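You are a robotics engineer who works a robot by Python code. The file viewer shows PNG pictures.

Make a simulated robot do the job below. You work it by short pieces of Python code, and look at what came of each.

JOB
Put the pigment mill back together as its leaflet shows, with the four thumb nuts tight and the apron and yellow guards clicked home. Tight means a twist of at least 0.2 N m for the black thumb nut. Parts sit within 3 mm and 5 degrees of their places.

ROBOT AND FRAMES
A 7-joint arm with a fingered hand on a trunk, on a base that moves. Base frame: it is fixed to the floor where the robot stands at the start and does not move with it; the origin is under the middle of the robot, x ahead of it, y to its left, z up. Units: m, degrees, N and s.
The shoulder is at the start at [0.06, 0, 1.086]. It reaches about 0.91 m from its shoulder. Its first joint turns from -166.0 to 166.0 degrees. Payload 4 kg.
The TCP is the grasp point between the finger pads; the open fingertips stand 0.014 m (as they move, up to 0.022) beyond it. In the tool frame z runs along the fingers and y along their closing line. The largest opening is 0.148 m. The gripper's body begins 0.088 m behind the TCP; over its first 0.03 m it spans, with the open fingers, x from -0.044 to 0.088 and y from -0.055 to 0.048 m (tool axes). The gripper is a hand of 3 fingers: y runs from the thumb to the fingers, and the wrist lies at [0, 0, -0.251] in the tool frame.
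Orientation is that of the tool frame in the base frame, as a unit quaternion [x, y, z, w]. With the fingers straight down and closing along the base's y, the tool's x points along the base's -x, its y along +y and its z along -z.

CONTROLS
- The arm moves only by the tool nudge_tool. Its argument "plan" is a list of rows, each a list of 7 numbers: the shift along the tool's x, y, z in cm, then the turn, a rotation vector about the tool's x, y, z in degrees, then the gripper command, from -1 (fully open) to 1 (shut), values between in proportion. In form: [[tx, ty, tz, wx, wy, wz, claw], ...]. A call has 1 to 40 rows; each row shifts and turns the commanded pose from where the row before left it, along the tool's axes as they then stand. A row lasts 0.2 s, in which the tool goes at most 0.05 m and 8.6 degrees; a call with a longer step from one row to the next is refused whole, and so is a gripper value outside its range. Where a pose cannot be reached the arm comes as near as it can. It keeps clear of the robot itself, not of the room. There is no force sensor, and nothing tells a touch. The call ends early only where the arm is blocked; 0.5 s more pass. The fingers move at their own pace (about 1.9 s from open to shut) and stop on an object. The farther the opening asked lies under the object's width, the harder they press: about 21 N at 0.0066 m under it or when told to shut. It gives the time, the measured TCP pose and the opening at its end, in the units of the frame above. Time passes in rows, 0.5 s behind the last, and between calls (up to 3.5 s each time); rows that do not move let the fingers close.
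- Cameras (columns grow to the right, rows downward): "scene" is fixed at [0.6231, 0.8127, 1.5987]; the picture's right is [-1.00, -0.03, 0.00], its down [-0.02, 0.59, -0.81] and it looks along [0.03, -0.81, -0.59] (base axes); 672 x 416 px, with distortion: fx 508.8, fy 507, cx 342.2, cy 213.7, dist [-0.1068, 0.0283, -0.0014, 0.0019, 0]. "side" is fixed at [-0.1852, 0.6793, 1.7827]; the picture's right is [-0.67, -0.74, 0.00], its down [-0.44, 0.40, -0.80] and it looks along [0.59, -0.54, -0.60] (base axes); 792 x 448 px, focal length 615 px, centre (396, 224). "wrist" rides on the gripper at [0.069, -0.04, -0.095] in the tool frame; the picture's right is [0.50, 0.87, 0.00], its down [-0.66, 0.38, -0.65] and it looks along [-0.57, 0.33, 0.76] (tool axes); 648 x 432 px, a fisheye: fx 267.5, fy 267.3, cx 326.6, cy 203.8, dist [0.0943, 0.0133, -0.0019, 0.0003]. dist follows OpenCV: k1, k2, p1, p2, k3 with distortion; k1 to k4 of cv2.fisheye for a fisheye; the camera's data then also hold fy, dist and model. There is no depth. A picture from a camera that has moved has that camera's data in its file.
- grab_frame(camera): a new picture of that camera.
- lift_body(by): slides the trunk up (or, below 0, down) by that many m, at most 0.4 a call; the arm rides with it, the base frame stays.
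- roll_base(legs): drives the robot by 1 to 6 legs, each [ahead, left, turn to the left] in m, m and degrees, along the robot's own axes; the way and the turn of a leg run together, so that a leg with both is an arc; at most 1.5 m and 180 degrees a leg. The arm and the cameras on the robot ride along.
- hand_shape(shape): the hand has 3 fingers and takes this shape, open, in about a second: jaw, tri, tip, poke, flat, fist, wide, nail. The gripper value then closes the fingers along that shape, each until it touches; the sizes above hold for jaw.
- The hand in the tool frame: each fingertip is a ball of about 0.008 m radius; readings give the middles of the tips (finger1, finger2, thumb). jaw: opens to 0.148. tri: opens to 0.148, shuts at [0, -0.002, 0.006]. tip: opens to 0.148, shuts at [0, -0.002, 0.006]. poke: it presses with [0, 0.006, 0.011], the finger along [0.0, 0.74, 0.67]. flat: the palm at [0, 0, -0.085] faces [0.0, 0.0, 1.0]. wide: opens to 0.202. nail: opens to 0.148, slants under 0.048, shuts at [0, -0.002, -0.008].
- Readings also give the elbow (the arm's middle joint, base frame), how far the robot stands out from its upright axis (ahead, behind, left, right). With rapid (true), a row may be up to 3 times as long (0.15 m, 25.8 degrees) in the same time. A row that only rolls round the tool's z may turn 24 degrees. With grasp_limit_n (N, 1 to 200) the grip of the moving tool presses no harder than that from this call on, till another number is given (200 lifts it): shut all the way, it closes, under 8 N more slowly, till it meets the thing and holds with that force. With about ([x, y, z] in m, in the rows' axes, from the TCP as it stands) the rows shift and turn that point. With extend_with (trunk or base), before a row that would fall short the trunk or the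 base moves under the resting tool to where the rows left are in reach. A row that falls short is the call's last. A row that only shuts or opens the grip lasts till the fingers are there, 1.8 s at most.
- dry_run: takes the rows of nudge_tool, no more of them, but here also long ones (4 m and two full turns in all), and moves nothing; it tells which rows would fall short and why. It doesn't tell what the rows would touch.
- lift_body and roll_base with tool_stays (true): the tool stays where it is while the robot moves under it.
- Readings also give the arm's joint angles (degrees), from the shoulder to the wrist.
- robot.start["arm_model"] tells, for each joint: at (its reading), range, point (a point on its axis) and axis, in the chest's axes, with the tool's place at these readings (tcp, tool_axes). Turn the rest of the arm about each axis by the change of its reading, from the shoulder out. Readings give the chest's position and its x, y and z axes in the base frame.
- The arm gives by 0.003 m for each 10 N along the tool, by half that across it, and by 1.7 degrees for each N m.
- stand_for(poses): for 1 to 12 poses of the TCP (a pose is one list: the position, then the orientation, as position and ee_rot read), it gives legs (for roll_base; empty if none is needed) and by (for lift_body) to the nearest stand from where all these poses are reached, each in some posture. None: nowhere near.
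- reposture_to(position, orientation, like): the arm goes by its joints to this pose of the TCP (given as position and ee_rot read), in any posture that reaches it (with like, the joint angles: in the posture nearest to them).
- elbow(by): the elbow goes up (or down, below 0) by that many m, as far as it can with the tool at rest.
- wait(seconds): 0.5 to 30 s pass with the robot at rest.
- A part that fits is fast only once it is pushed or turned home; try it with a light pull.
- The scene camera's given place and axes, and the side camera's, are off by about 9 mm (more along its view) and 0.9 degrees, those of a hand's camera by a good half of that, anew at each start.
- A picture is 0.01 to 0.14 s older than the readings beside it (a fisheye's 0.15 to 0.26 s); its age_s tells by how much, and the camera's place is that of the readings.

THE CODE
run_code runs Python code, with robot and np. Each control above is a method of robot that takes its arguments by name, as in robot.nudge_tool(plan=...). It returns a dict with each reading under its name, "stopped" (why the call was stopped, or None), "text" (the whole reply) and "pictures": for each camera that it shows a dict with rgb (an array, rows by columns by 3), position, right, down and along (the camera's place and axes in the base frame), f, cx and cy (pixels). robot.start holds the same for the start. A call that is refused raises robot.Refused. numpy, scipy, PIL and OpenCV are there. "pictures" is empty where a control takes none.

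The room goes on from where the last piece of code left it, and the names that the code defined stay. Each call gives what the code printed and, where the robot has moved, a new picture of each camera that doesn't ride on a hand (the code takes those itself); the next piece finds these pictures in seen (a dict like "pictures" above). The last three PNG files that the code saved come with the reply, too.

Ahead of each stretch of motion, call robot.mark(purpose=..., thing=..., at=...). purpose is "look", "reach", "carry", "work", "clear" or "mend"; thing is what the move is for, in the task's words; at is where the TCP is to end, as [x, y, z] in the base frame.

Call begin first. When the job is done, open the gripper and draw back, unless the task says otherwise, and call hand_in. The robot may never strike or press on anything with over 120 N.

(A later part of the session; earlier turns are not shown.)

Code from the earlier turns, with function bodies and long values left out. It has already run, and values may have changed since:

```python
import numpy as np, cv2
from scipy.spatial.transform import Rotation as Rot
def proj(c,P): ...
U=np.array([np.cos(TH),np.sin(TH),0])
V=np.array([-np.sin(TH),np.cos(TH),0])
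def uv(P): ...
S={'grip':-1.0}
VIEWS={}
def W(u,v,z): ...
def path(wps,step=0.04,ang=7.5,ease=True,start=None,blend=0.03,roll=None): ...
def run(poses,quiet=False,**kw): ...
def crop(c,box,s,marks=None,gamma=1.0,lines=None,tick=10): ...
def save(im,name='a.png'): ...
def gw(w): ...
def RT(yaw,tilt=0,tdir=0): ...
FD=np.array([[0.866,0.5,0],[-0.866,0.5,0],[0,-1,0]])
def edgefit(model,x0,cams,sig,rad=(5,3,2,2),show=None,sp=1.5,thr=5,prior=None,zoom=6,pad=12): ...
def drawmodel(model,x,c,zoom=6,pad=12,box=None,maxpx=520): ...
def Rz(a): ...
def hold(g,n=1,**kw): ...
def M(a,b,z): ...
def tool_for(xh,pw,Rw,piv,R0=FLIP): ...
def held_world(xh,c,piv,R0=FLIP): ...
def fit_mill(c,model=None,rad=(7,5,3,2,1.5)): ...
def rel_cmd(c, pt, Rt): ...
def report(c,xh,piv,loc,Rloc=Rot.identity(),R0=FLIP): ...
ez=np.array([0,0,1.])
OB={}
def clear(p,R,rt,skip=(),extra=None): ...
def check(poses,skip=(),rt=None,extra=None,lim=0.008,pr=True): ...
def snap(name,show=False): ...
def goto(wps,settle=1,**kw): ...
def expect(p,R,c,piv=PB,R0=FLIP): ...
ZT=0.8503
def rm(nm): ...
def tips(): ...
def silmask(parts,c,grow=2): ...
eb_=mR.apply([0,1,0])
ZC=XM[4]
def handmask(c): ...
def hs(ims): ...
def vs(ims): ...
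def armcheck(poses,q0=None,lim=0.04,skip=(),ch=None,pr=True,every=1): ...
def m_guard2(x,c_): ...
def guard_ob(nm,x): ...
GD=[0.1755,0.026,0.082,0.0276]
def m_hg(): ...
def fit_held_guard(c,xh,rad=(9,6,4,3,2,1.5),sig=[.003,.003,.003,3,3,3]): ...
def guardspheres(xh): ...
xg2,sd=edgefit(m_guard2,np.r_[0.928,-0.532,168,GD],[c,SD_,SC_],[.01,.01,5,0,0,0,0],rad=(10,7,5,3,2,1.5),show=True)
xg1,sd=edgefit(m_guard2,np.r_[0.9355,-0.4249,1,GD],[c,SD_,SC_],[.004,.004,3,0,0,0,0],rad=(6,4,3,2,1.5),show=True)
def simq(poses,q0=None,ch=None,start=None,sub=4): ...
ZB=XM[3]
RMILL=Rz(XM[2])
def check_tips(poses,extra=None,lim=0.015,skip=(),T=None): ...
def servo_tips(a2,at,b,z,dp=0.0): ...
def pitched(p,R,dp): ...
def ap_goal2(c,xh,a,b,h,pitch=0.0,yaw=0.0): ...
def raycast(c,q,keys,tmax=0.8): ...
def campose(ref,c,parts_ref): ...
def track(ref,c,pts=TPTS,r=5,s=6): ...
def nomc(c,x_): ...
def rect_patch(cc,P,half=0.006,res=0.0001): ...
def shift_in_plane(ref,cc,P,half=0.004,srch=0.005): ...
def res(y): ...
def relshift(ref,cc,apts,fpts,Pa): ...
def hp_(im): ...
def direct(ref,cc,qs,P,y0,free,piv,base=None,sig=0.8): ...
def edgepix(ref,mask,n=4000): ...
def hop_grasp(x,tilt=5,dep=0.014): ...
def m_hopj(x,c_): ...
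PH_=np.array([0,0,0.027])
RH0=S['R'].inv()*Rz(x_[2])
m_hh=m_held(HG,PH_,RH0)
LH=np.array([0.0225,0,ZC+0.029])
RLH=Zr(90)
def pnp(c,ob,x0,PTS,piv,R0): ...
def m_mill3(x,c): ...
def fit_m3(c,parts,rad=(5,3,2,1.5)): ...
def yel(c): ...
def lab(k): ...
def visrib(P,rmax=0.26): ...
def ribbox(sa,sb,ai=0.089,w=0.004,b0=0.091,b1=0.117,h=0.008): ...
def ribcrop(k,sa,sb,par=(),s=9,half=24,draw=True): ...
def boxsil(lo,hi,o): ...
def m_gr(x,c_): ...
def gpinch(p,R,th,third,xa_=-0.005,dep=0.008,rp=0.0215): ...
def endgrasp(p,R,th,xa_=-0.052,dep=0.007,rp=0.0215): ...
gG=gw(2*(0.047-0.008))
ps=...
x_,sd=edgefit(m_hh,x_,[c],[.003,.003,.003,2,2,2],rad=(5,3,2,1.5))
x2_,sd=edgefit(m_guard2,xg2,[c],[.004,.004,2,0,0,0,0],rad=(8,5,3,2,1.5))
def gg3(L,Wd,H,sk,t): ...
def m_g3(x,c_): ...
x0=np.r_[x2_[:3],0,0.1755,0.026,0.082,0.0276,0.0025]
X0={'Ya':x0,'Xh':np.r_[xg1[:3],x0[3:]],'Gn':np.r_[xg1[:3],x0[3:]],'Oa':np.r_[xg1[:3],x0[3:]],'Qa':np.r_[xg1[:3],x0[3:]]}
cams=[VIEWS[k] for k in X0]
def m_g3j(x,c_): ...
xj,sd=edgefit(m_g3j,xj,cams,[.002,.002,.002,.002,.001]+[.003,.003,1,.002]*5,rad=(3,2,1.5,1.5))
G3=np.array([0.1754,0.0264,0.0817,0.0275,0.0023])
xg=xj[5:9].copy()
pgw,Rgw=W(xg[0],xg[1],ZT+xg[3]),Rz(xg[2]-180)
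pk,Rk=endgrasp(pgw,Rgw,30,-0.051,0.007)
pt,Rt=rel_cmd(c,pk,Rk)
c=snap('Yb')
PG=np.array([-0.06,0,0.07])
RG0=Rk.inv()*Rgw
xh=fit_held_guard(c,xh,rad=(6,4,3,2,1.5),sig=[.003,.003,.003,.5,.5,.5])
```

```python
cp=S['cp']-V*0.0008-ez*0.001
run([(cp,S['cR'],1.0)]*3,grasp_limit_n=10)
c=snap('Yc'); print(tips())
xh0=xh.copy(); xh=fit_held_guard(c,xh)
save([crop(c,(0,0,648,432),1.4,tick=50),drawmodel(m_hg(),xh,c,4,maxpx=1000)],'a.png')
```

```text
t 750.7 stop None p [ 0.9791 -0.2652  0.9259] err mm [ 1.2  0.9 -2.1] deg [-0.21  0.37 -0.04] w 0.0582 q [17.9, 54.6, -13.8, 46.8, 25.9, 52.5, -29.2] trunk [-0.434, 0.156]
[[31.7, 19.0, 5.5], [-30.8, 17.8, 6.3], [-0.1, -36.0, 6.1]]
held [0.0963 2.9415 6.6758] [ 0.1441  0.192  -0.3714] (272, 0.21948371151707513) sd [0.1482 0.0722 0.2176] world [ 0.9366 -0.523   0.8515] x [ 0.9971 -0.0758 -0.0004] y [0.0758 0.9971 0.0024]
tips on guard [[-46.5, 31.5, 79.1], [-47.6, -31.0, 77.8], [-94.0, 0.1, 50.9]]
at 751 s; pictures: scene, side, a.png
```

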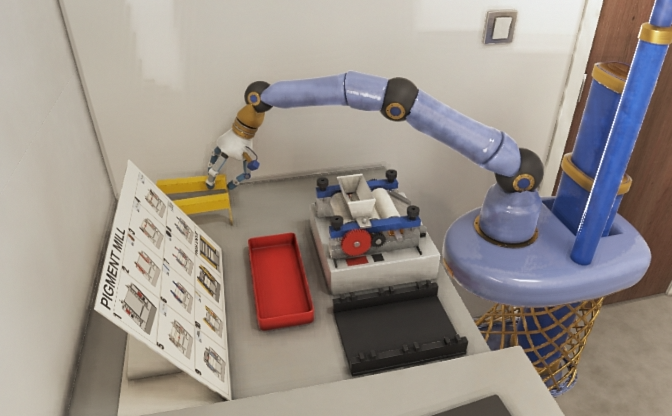

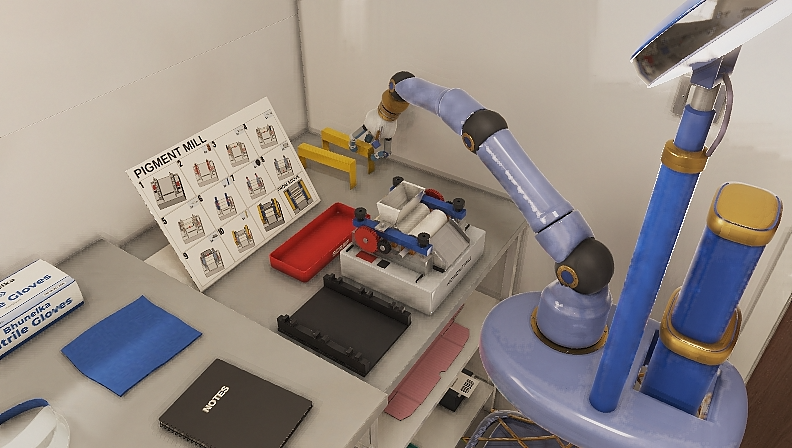

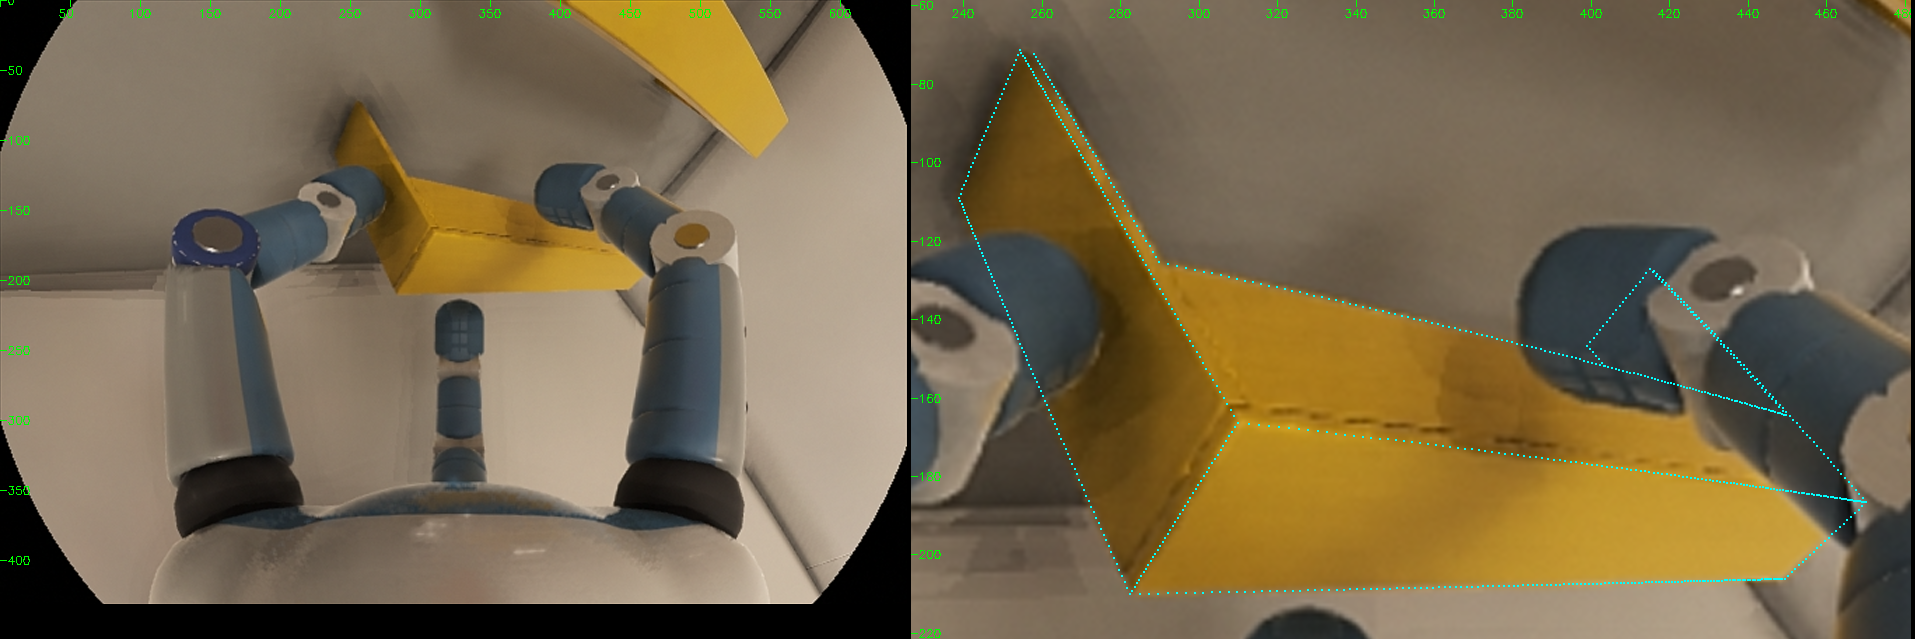

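```python
hold(1.0,2)
c=snap('Yd'); print(tips())
T=np.array(S['r']['fingertips']); x0=xh.copy(); x0[1]+=(T[2,1]+0.036)*0.87
xh=fit_held_guard(c,x0)
save([crop(c,(0,0,648,432),1.4,tick=50),drawmodel(m_hg(),xh,c,4,maxpx=1000)],'a.png')
```

```text
t 752.5 stop None p [ 0.9791 -0.2652  0.9257] err mm [ 1.2  0.9 -2.3] deg [-0.21  0.37 -0.04] w 0.0289 q [17.9, 54.6, -13.8, 46.7, 25.9, 52.6, -29.1] trunk [-0.434, 0.156]
[[19.3, 10.7, 5.7], [-20.2, 12.0, 6.3], [0.1, -21.5, 5.9]]
held [-0.6036 12.8054 12.4798] [ 0.0988  0.0729 -0.2517] (217, 0.20949642888369985) sd [0.1674 0.092  0.2439] world [ 0.948  -0.5249  0.8515] x [ 0.9969 -0.0789 -0.    ] y [0.0789 0.9969 0.002 ]
tips on guard [[-65.1, 19.9, 74.8], [-63.9, -19.6, 74.9], [-93.0, 0.9, 58.5]]
at 753 s; pictures: scene, side, a.png
```

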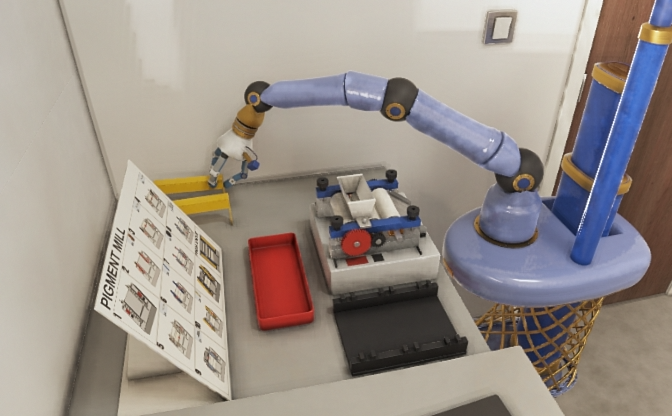

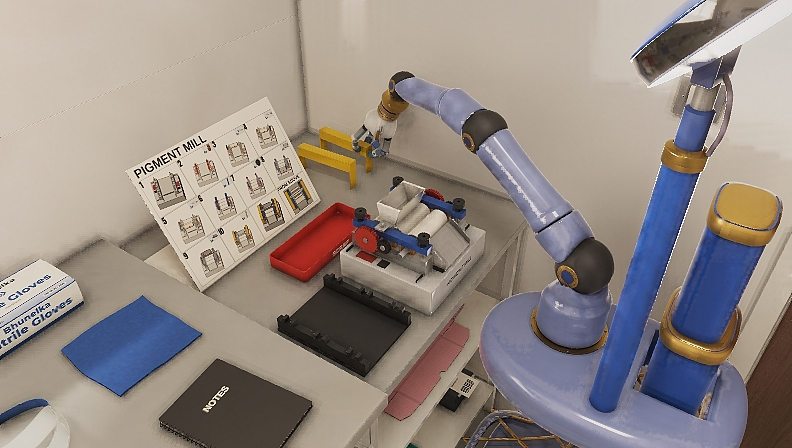

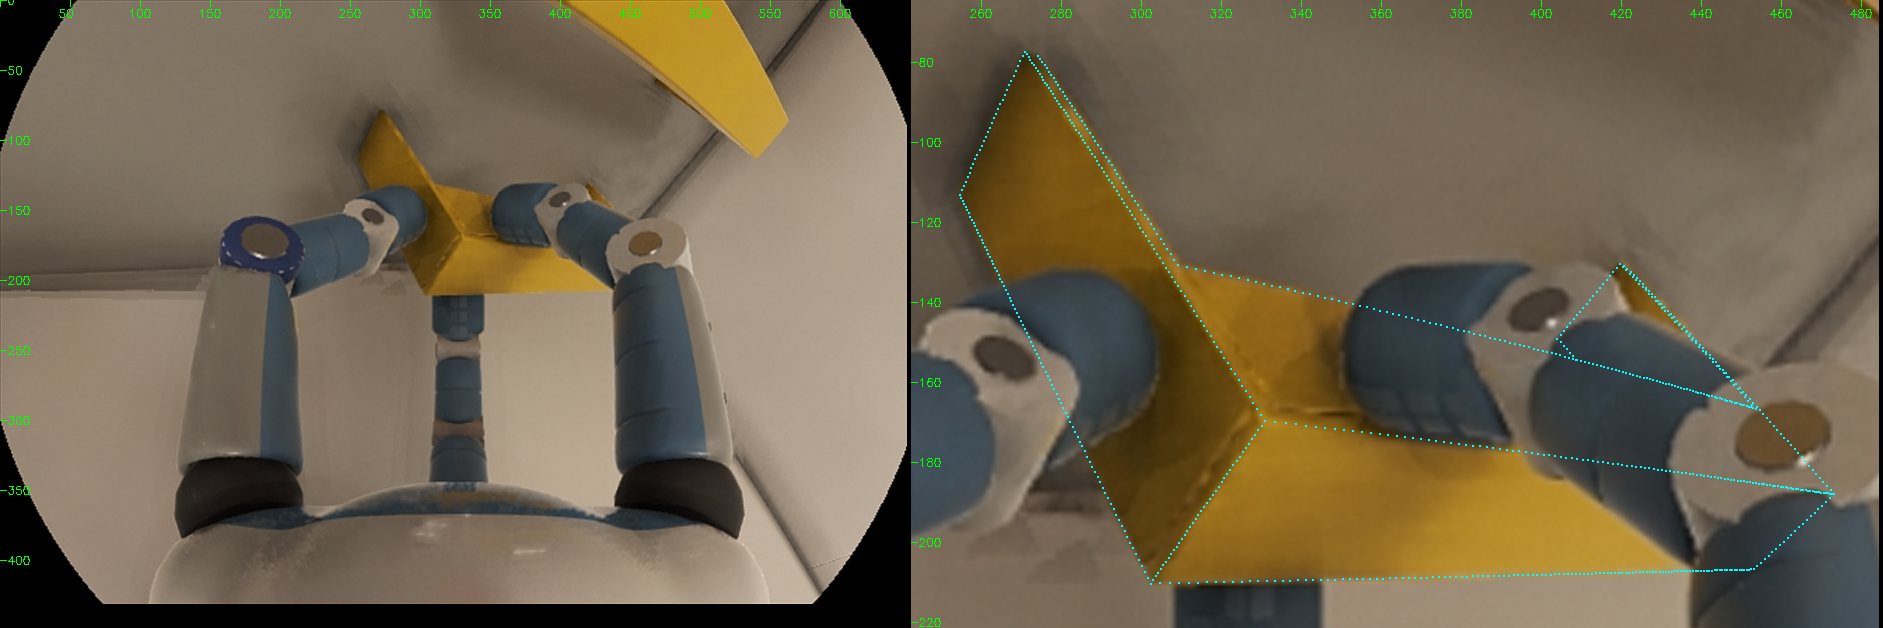

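```python
for k in ('NFL','NFR','NRL','NRR'):
    a_={'F':-0.08,'R':0.08}[k[1]]; b_={'L':0.075,'R':-0.075}[k[2]]
    OB[k]=(M(a_,b_,1.0002),RMILL*Rot.from_euler('x',90,degrees=True),0.013,0.0125,0)
def endgrasp2(p,R,th,phi,third=2,dep=0.007,lean=0):
    """equal radii; returns tool pose, r and the tips in the guard's frame"""
    az=np.degrees(np.arctan2(*uv(R.apply([1,0,0]))[1::-1])); Rt=Rot.from_rotvec(R.apply([1,0,0])*np.radians(lean))*RT({2:270,0:30}[third]+az+phi,th,az)
    Dd=R.inv().apply(Rt.apply(np.array(FD))); side=[i for i in range(3) if i!=third]
    r=(GD[1]+0.013)/abs(Dd[side[0],1]-Dd[side[1],1]); T=Dd*r
    o=np.array([-GD[0]/2-0.0053-T[third,0],-T[side,1].mean(),GD[2]-dep-T[side,2].max()])
    return p+R.apply(o)-Rt.apply([0,0,0.006]),Rt,r,T+o
for th in (0,6,12):
    for phi in (0,8,14):
        pl,Rl,r,T=endgrasp2(M(0,0.1045,ZB),RMILL,th,phi)
        print(th,phi,round(r,4),np.round(T*1000,1).tolist(),{k:round(float(v)*1000,1) for k,v in clear(pl,Rl,r).items() if v<0.01},{k:round(float(v)*1000,1) for k,v in clear(pl,Rl,r+0.007).items() if v<0.005})
```

```text
0 0 0.0227 [[-58.9, 19.7, 74.7], [-58.9, -19.7, 74.7], [-93.0, -0.0, 74.7]] {'barLs': -0.6, 'NFL': 1.3} {'barLs': -0.6, 'NFL': 2.9}
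0 8 0.023 [[-61.6, 19.7, 74.7], [-56.1, -19.7, 74.7], [-93.0, -4.8, 74.7]] {'barLs': -0.6, 'NFL': 3.8} {'barLs': -0.6}
0 14 0.0234 [[-63.8, 19.7, 74.7], [-54.0, -19.7, 74.7], [-93.0, -8.5, 74.7]] {'barLs': -0.6, 'NFL': 2.7} {'barLs': -0.6}
6 0 0.0227 [[-59.1, 19.7, 74.7], [-59.1, -19.7, 74.7], [-93.0, -0.0, 71.1]] {'barLs': -0.7, 'NFL': 0.9} {'barLs': -0.3, 'NFL': 2.6}
6 8 0.023 [[-61.8, 19.7, 74.1], [-56.3, -19.7, 74.7], [-93.0, -4.8, 70.8]] {'barLs': -0.7, 'NFL': 3.6} {'barLs': -0.2}
6 14 0.0234 [[-63.9, 19.7, 73.7], [-54.2, -19.7, 74.7], [-93.0, -8.5, 70.6]] {'barLs': -0.7, 'NFL': 2.7} {'barLs': -0.1}
12 0 0.0227 [[-59.6, 19.7, 74.7], [-59.6, -19.7, 74.7], [-93.0, -0.0, 67.6]] {'studNL': 9.2, 'barLs': -0.7, 'NFL': -0.3} {'barLs': 0.1, 'NFL': 1.9}
12 8 0.023 [[-62.3, 19.7, 73.5], [-56.9, -19.7, 74.7], [-93.0, -4.8, 67.0]] {'barLs': -0.7, 'NFL': 2.9} {'barLs': 0.2}
12 14 0.0234 [[-64.4, 19.7, 72.7], [-54.8, -19.7, 74.7], [-93.0, -8.5, 66.6]] {'barLs': -0.7, 'NFL': 2.8} {'barLs': 0.3}
at 753 s; pictures: none, as the robot has not moved
```

```python
rm('guard2'); [OB.pop(k,None) for k in ('guard2_a','guard2_b')]
cp=S['cp'].copy(); dst=cp-U*0.165+V*0.018
ps=path([(cp+ez*0.012-U*0.012,S['cR'],1.0),(dst+ez*0.012+U*0.012,S['cR'],1.0),(dst-ez*0.0005,S['cR'],1.0)],step=0.028,blend=0.02)
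check_tips(ps,guardspheres(xh),lim=0.02)
robot.mark(purpose='carry',thing='yellow guard',at=[float(x) for x in dst])
run([(cp,S['cR'],1.0)]+ps+[ps[-1]])
c=snap('Ye'); print(tips()); xh=fit_held_guard(c,xh)
save([crop(c,(0,0,648,432),1.4,tick=50),drawmodel(m_hg(),xh,c,4,maxpx=1000)],'a.png')
```

```text
clearance mm {'table': (3.3, 7)}
t 754.8 stop None p [ 0.8139 -0.2921  0.9264] err mm [-0.3  1.  -1.1] deg [-0.32  0.28  0.09] w 0.0301 q [22.9, 24.3, -8.2, 99.4, 30.3, 32.1, -47.1] trunk [-0.434, 0.156]
[[18.2, 10.2, 5.2], [-20.0, 10.6, 4.6], [0.1, -19.5, 5.2]]
held [-0.5756 13.2666 11.7621] [-0.6943  0.034  -0.4335] (218, 0.20896857615120093) sd [0.1662 0.0863 0.2445] world [ 0.7829 -0.5065  0.8545] x [ 0.9971 -0.0749  0.0152] y [ 0.075   0.9972 -0.0018]
tips on guard [[-65.8, 18.8, 74.3], [-66.0, -19.4, 74.9], [-91.8, 0.9, 59.7]]
at 755 s; pictures: scene, side, a.png
```

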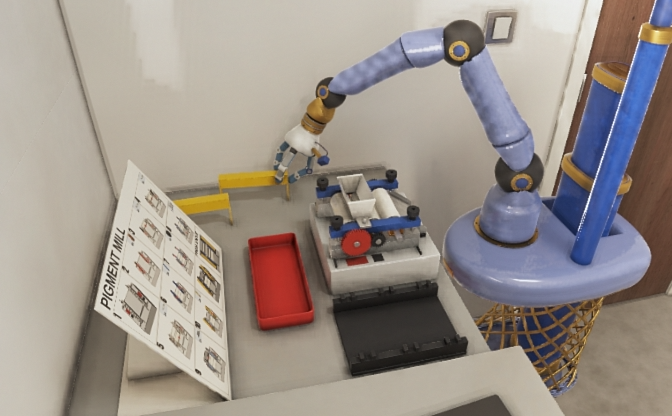

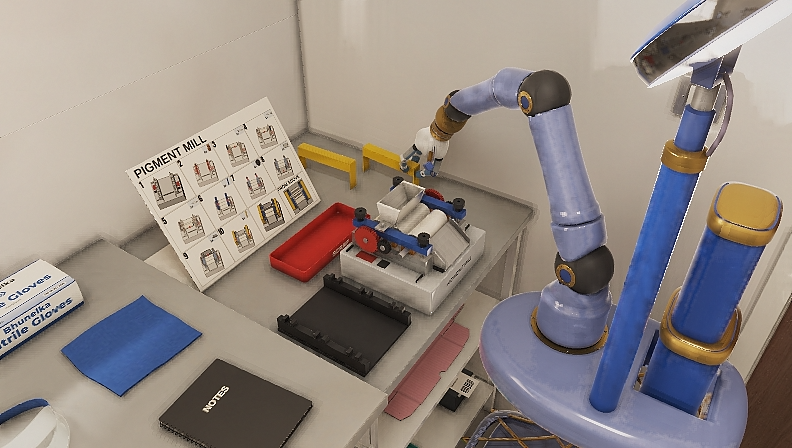

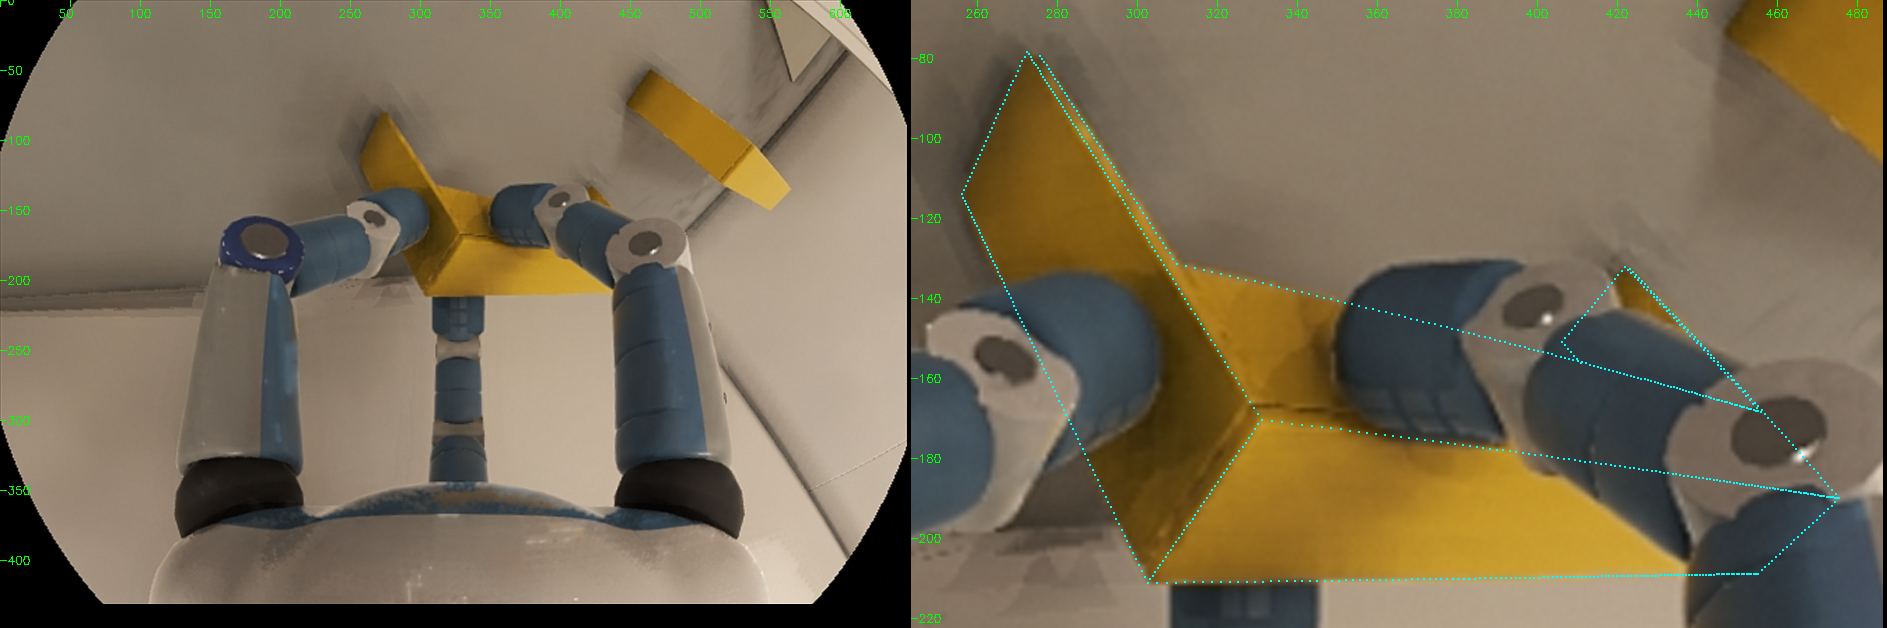

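```python
pw,Rw=held_world(xh,c,PG,RG0); az=np.degrees(np.arctan2(*uv(Rw.apply([1,0,0]))[1::-1]))
pgw=np.array([pw[0],pw[1],ZT+0.0015]); Rgw=Rz(az)
p1,R1_=rel_cmd(c,*tool_for(xh,pgw,Rgw,PG,RG0))
pk,Rk=endgrasp2(pgw,Rgw,4,10,dep=0.0075)[:2]; p2,R2_=rel_cmd(c,pk,Rk)
gS=gw(2*(0.032-0.008))
ps=[((S['cp']+p1)/2,R1_,1.0),(p1,R1_,1.0),(p1,R1_,1.0),(p1,R1_,gS),(p1,R1_,gS)]
ps2=path([(p2,R2_,gS)],start=ps[-1],ang=6)
guard_ob('guard2',[*uv(pgw)[:2],az]); check(ps2,lim=0.012); Q,E,e=simq(ps+ps2,sub=2); print(e,np.round(Q[-1]),E[:,1].min())
run(ps,quiet=True); robot.mark(purpose='reach',thing='yellow guard',at=[float(x) for x in p2]); run(ps2+[ps2[-1]]*2)
c=snap('Yf'); print(tips())
RG0=Rk.inv()*Rgw; xh=expect(pgw,Rgw,c,PG,RG0); xh=fit_held_guard(c,xh,rad=(6,4,3,2,1.5),sig=[.003,.003,.003,1,1,1])
save([crop(c,(0,0,648,432),1.4,tick=50),drawmodel(m_hg(),xh,c,4,maxpx=1000)],'a.png')
```

```text
clearance mm {'guard2': (4.4, 5), 'guard2_a': (4.4, 5)}
1.7077626887149203e-06 [ 17.  42. -15.  64.  13.  72. -37.] -0.34541413069058235
t 758.5 stop None p [ 0.8222 -0.294   0.9299] err mm [-0.1  0.3 -1.5] deg [-0.42  0.2   0.14] w 0.0472 q [16.6, 41.6, -15.0, 64.2, 12.0, 71.7, -36.4] trunk [-0.434, 0.156]
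[[26.8, 15.7, 6.2], [-27.1, 16.1, 4.6], [0.3, -31.8, 5.9]]
held [ 0.9064 11.1496  7.885 ] [ 0.0867  0.1051 -0.124 ] (241, 0.17632683944605942) sd [0.154  0.0727 0.2757] world [ 0.784  -0.5064  0.8533] x [ 0.9972 -0.0743 -0.0016] y [ 0.0743  0.9972 -0.0007]
tips on guard [[-60.1, 26.3, 71.6], [-50.6, -26.7, 74.0], [-102.2, -8.0, 69.0]]
at 759 s; pictures: scene, side, a.png
```

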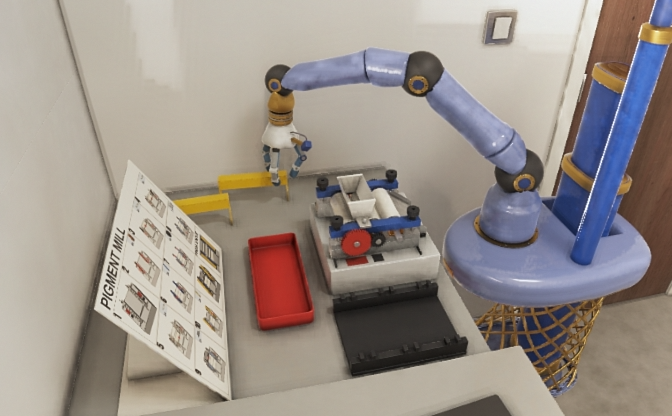

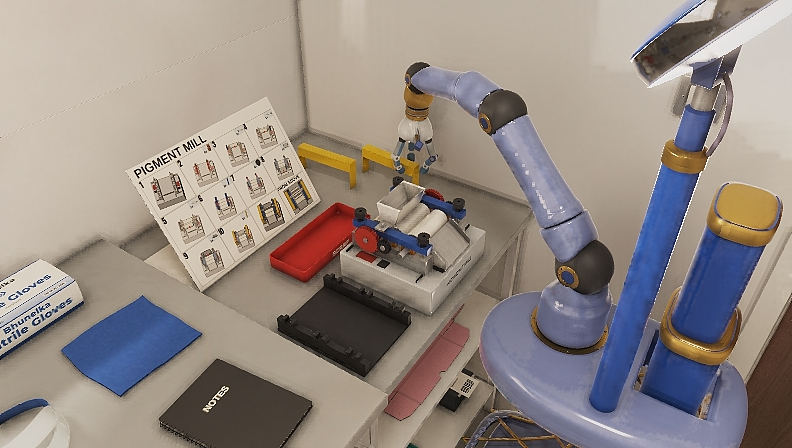

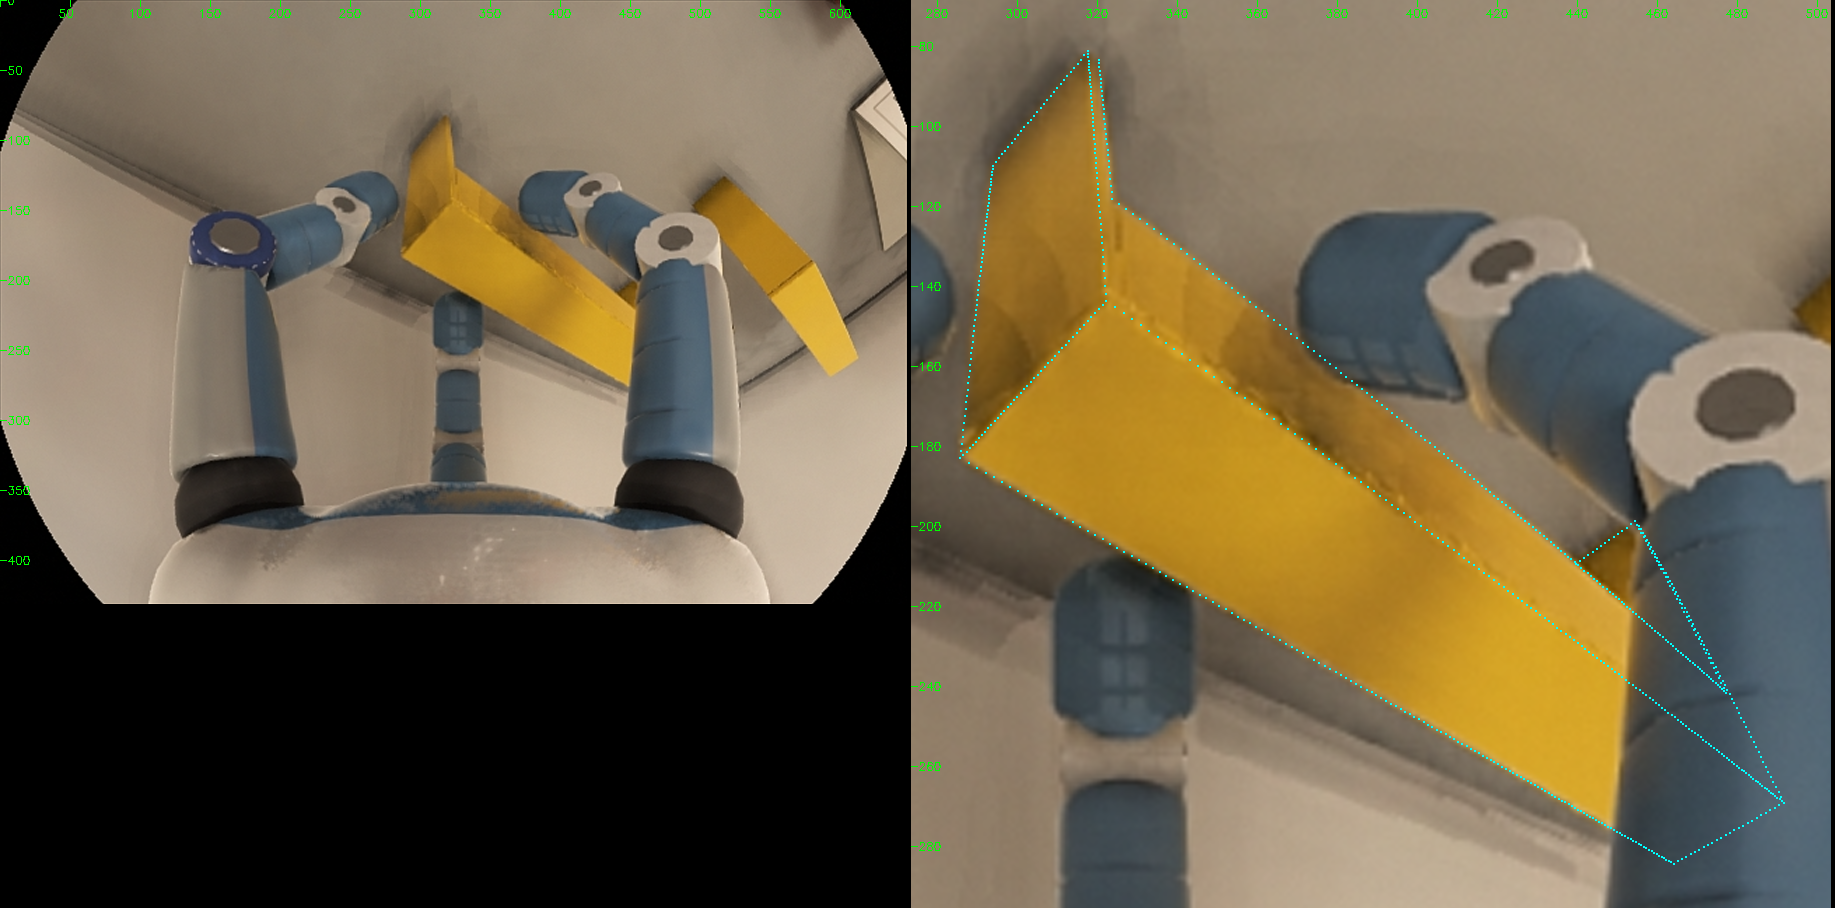

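```python
cp=S['cp']+ez*0.0013+U*0.0005
run([(cp,S['cR'],1.0)]*4,grasp_limit_n=12)
c=snap('Yg'); print(tips())
xh=fit_held_guard(c,xh)
save([crop(c,(0,0,648,432),1.4,tick=50),drawmodel(m_hg(),xh,c,4,maxpx=1000)],'a.png')
```

```text
t 759.8 stop None p [ 0.8221 -0.2927  0.9321] err mm [-0.7  1.5 -0.6] deg [-0.41  0.2  -0.02] w 0.0274 q [16.6, 41.8, -14.9, 63.7, 12.0, 72.0, -36.4] trunk [-0.434, 0.156]
[[19.9, 12.4, 6.1], [-18.8, 10.6, 6.1], [0.5, -20.2, 6.0]]
held [ 0.9726 13.5194 10.1118] [ 0.1377  0.0902 -0.2332] (167, 0.16754147872797742) sd [0.302  0.1277 0.5483] world [ 0.7874 -0.505   0.8529] x [ 0.9974 -0.0727 -0.0014] y [ 0.0727  0.9974 -0.0012]
tips on guard [[-64.6, 18.5, 73.7], [-59.8, -20.0, 74.1], [-93.4, -6.2, 71.7]]
at 760 s; pictures: scene, side, a.png
```

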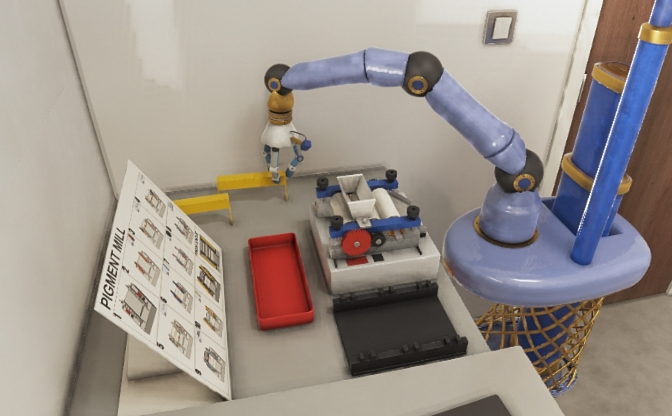

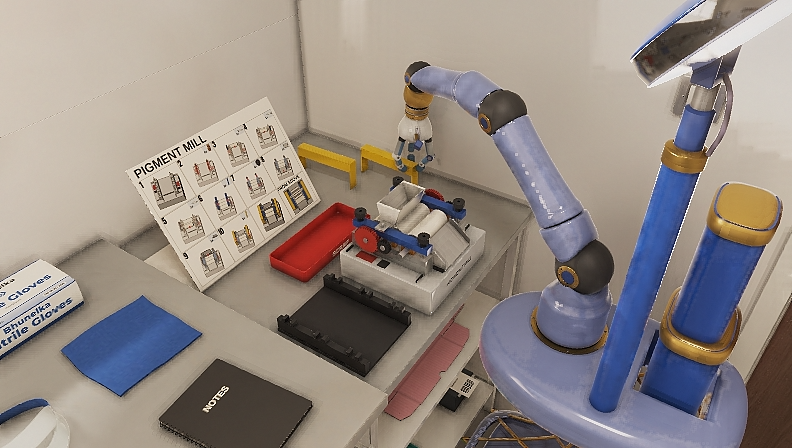

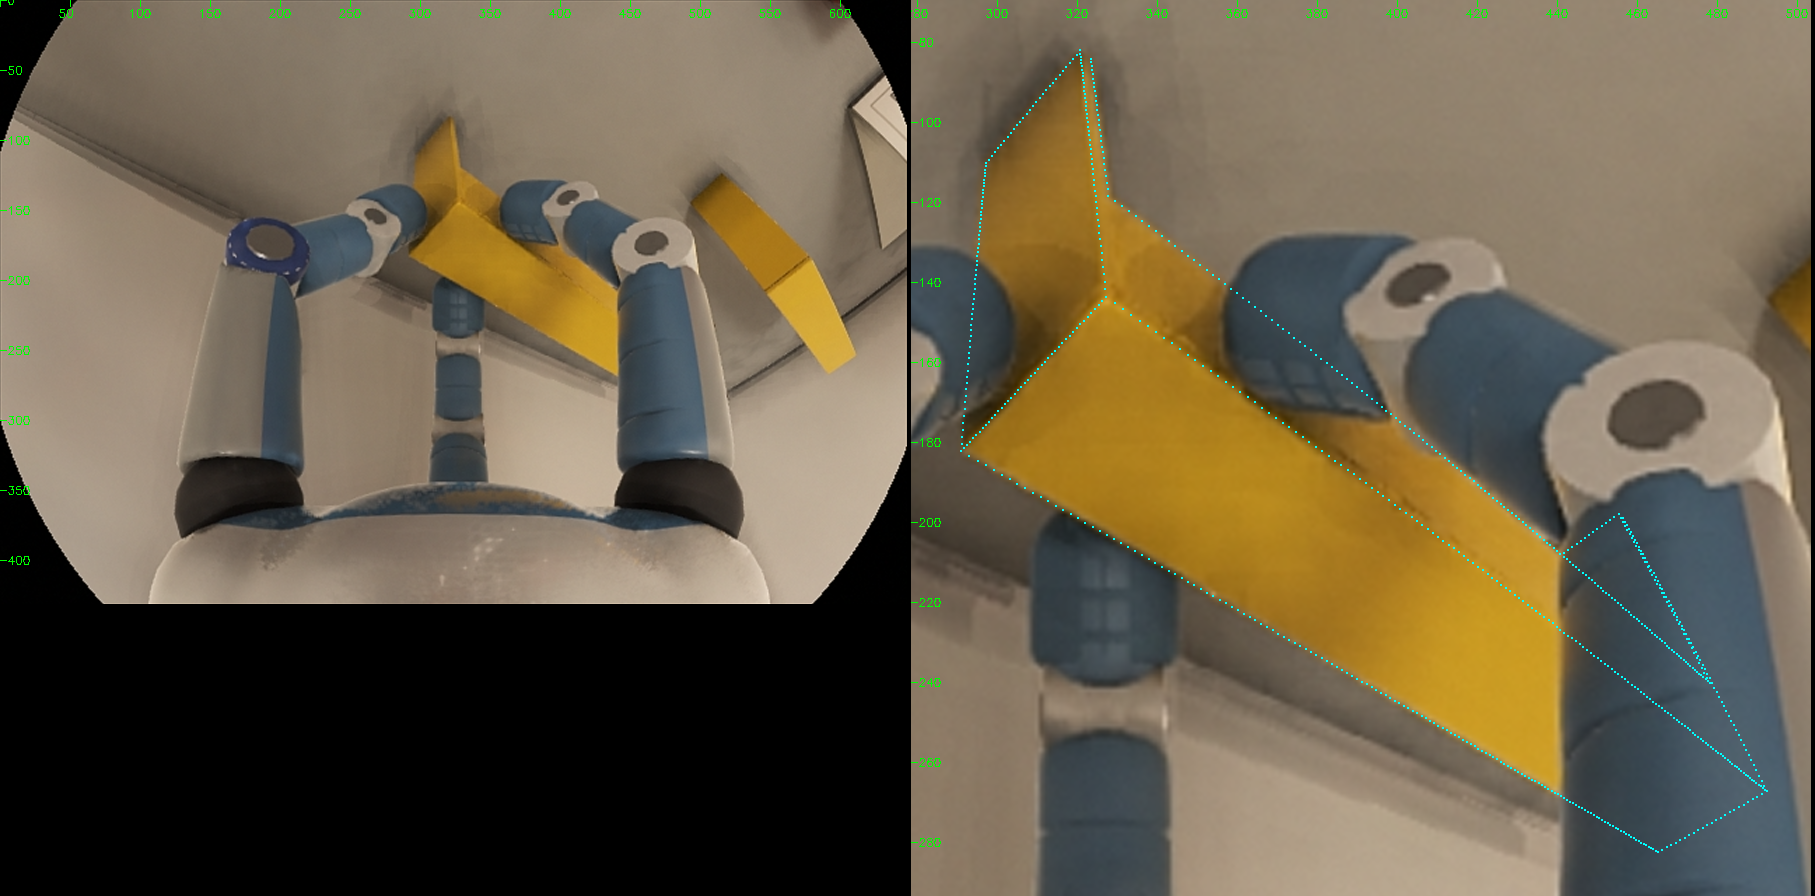

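```python
rm('guard2'); [OB.pop(k,None) for k in ('guard2_a','guard2_b')]
BG_=0.1045; LG=np.array([0,BG_,ZB])
pS,RS=tool_for(xh,M(0,BG_,ZB),RMILL,PG,RG0); cp=S['cp'].copy()
ps=path([(cp+ez*0.04-U*0.01,S['cR'],1.0),(W(0.62,-0.46,1.135),S['cR'],1.0),(W(0.50,-0.20,1.14),RS,1.0),(pS+ez*0.11+eb_*0.018,RS,1.0),(pS+ez*0.036+eb_*0.005,RS,1.0)],step=0.03,blend=0.07)
m=check_tips(ps[1:],guardspheres(xh),lim=0.02); Q,E,e=simq(ps,sub=2); print(len(ps),e,np.round(Q[-1]),E[:,1].min()); armcheck(ps)
if m>0.004:
    robot.mark(purpose='carry',thing='yellow guard',at=[float(x) for x in pS])
    run([(cp,S['cR'],1.0)]+ps+[ps[-1]]*2)
    c=snap('Yh'); print(tips()); xh=fit_held_guard(c,xh)
    save([crop(c,(0,0,648,432),1.4,tick=50),drawmodel(m_hg(),xh,c,4,maxpx=1000)],'a.png')
```

```text
clearance mm {'cheekL': (7.1, 21), 'studFL': (18.5, 21), 'studNL': (18.5, 21), 'seatR0_g1': (8.6, 21), 'barLs': (10.1, 21), 'NRL': (8.2, 21), 'NFL': (8.2, 21)}
23 9.955622464201634e-07 [-14.  -6.   9. 112.  -1.  70.  15.] -0.3452265175706586
arm clearance {} ik err mm 0.0 q end [-14.  -6.  10. 112.  -1.  70.  15.]
t 765.1 stop None p [0.5056 0.005  1.0352] err mm [ 1.   0.6 -0.5] deg [-0.33  0.19 -0.15] w 0.0282 q [-14.3, -5.8, 9.5, 111.3, -1.0, 71.0, 15.1] trunk [-0.434, 0.156]
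[[20.4, 10.7, 4.7], [-17.9, 11.0, 4.5], [0.2, -17.8, 5.4]]
held [ 1.5605 14.6395  8.985 ] [ 2.9803 -0.2426 -3.2781] (171, 0.19022187659068612) sd [0.298  0.126  0.5202] world [ 0.5591 -0.1264  0.955 ] x [ 0.9978  0.0392 -0.0534] y [-0.0404  0.9989 -0.0217]
tips on guard [[-66.6, 18.2, 73.7], [-61.8, -19.8, 74.1], [-92.3, -5.2, 69.6]]
at 765 s; pictures: scene, side, a.png
```

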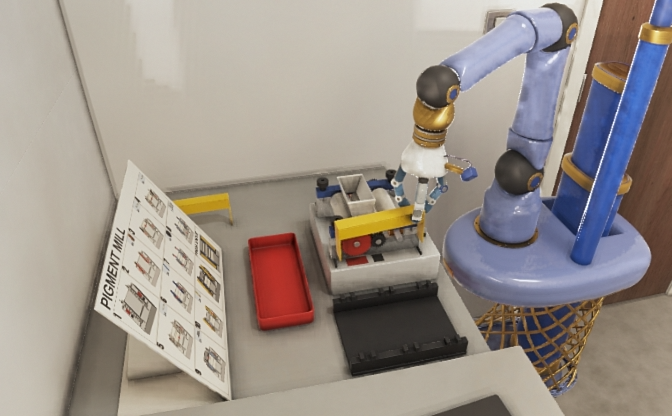

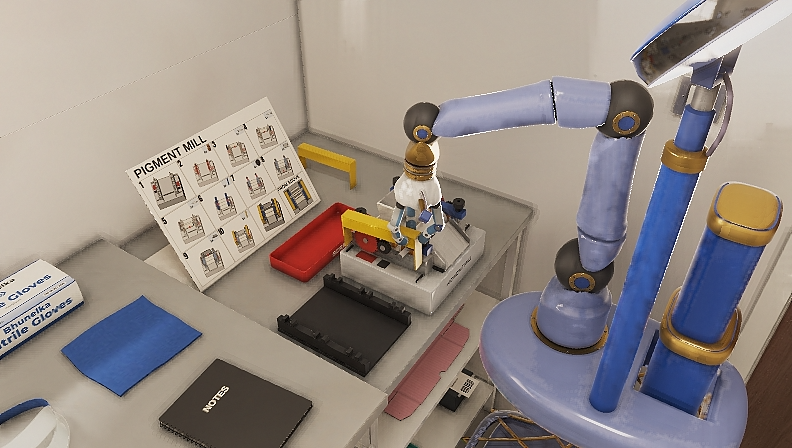

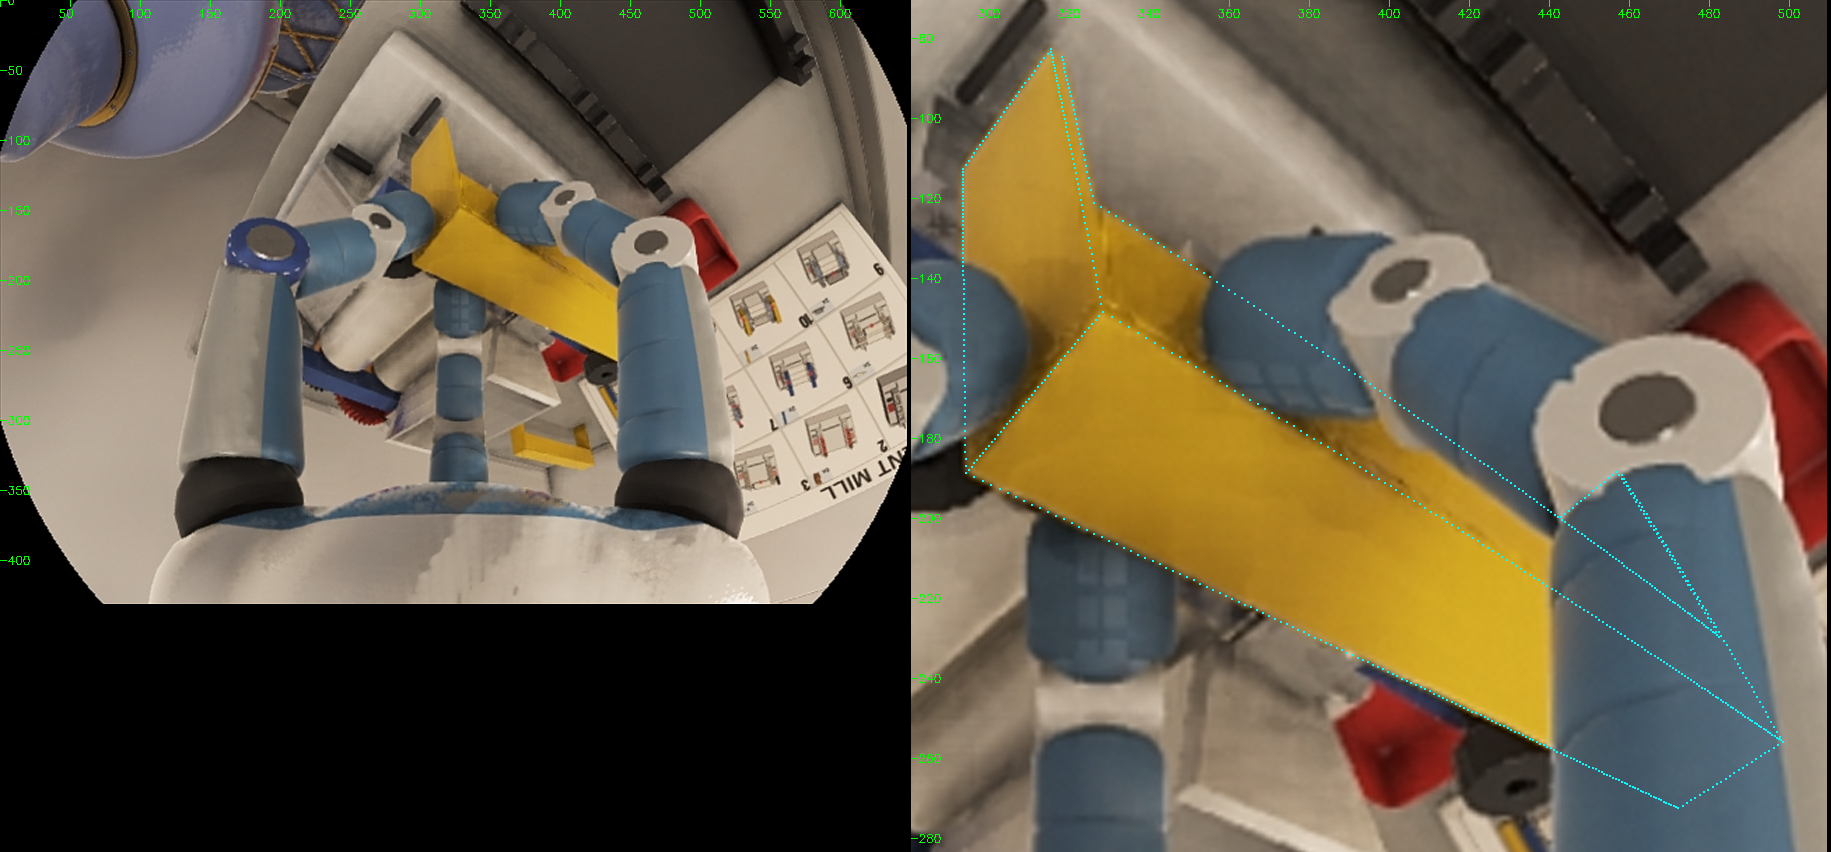

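```python
GRp=np.array([0.0886,0.0036,0.0919,0.1176,0.007])
HOPB=[((0.0225-0.029,-0.054,ZC+0.05),(0.0225+0.029,0.054,ZC+0.072)),((0.0225-0.022,-0.054,ZC+0.029),(0.0225+0.022,0.054,ZC+0.05)),((-0.1255,-0.054,ZB),(-0.069,0.054,ZB+0.022)),((-0.1,-0.054,ZB),(-0.069,0.054,ZB+0.045))]
NUTB=[((a_-0.013,b_-0.013,ZC+0.029),(a_+0.013,b_+0.013,ZC+0.054)) for a_ in(-0.08,0.08) for b_ in(-0.075,0.075)]
def m_mill4(x,c):
    (E,Bx,p,R),=m_mill3(x,c); E=list(E); o=RMILL.inv().apply(c['position']-M(0,0,0))
    for sa in(-1,1):
        for sb in(-1,1):
            lo,hi=[np.array(v)+[0,0,ZB] for v in ribbox(sa,sb,*GRp)]; E+=boxsil(lo,hi,o)
    return [(E,list(Bx)+HOPB+NUTB,p,R)]
def fit_m4(c,parts,rad=(6,4,3,2,1.5)):
    c.pop('hm',None); hm=handmask(c); c['hm']=hm&~silmask(parts,c) if len(parts) else hm; out=fit_mill(c,m_mill4,rad); c['hm']=hm; return out
def greport(c,xh,sb):
    p,R=held_world(xh,c,PG,RG0); mp,mR=c['mill']; L,Wd,H=G3[:3]
    f=lambda v:np.round((mR.inv().apply(p+R.apply(v)-mp)-[0,0,ZB])*1000,1)
    print('near foot',f([-L/2,0,0]),'far foot',f([L/2,0,0]),'top mid',f([0,0,H]),'deg',np.round((mR.inv()*R).as_rotvec(degrees=True),2))
    T=c['P']+c['Rt'].apply(np.array(c['tips'])); Tm=mR.inv().apply(T-mp); i=1 if sb>0 else 0
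    print('inner tip',np.round(Tm[i]*1000,1),'to nut axis',round(np.hypot(Tm[i,0]+0.08,Tm[i,1]-sb*0.075)*1000,1))
def gshow(c,xh,box=(170,0,530,330),name='a.png'):
    im=drawmodel(lambda x,c_:m_mill4(c['xm'],c_),None,c,3,box=box,maxpx=1080)
    q=proj(c,held_world(xh,c,PG,RG0)[0][None]+held_world(xh,c,PG,RG0)[1].apply([[-G3[0]/2,0,0.01]]))[0]
    save([im,drawmodel(m_hg(),xh,c,8,box=(q[0]-50,q[1]-50,q[0]+50,q[1]+70),maxpx=960)],name)
fit_m4(c,m_hg()(xh,c)); greport(c,xh,1); gshow(c,xh)
```

```text
mill [-0.3609  1.7948] -0.04148673818517001 2.611762416535723 [-0.0152 -0.0364] (273, 0.21731962221623025)
near foot [-89.3 105.9  36.7] far foot [ 85.7 114.8  27.2] top mid [  2.5 112.3 113.5] deg [-1.3   3.06  2.96]
inner tip [ -58.5   89.2 1030.2] to nut axis 25.7
at 765 s; pictures: a.png
```

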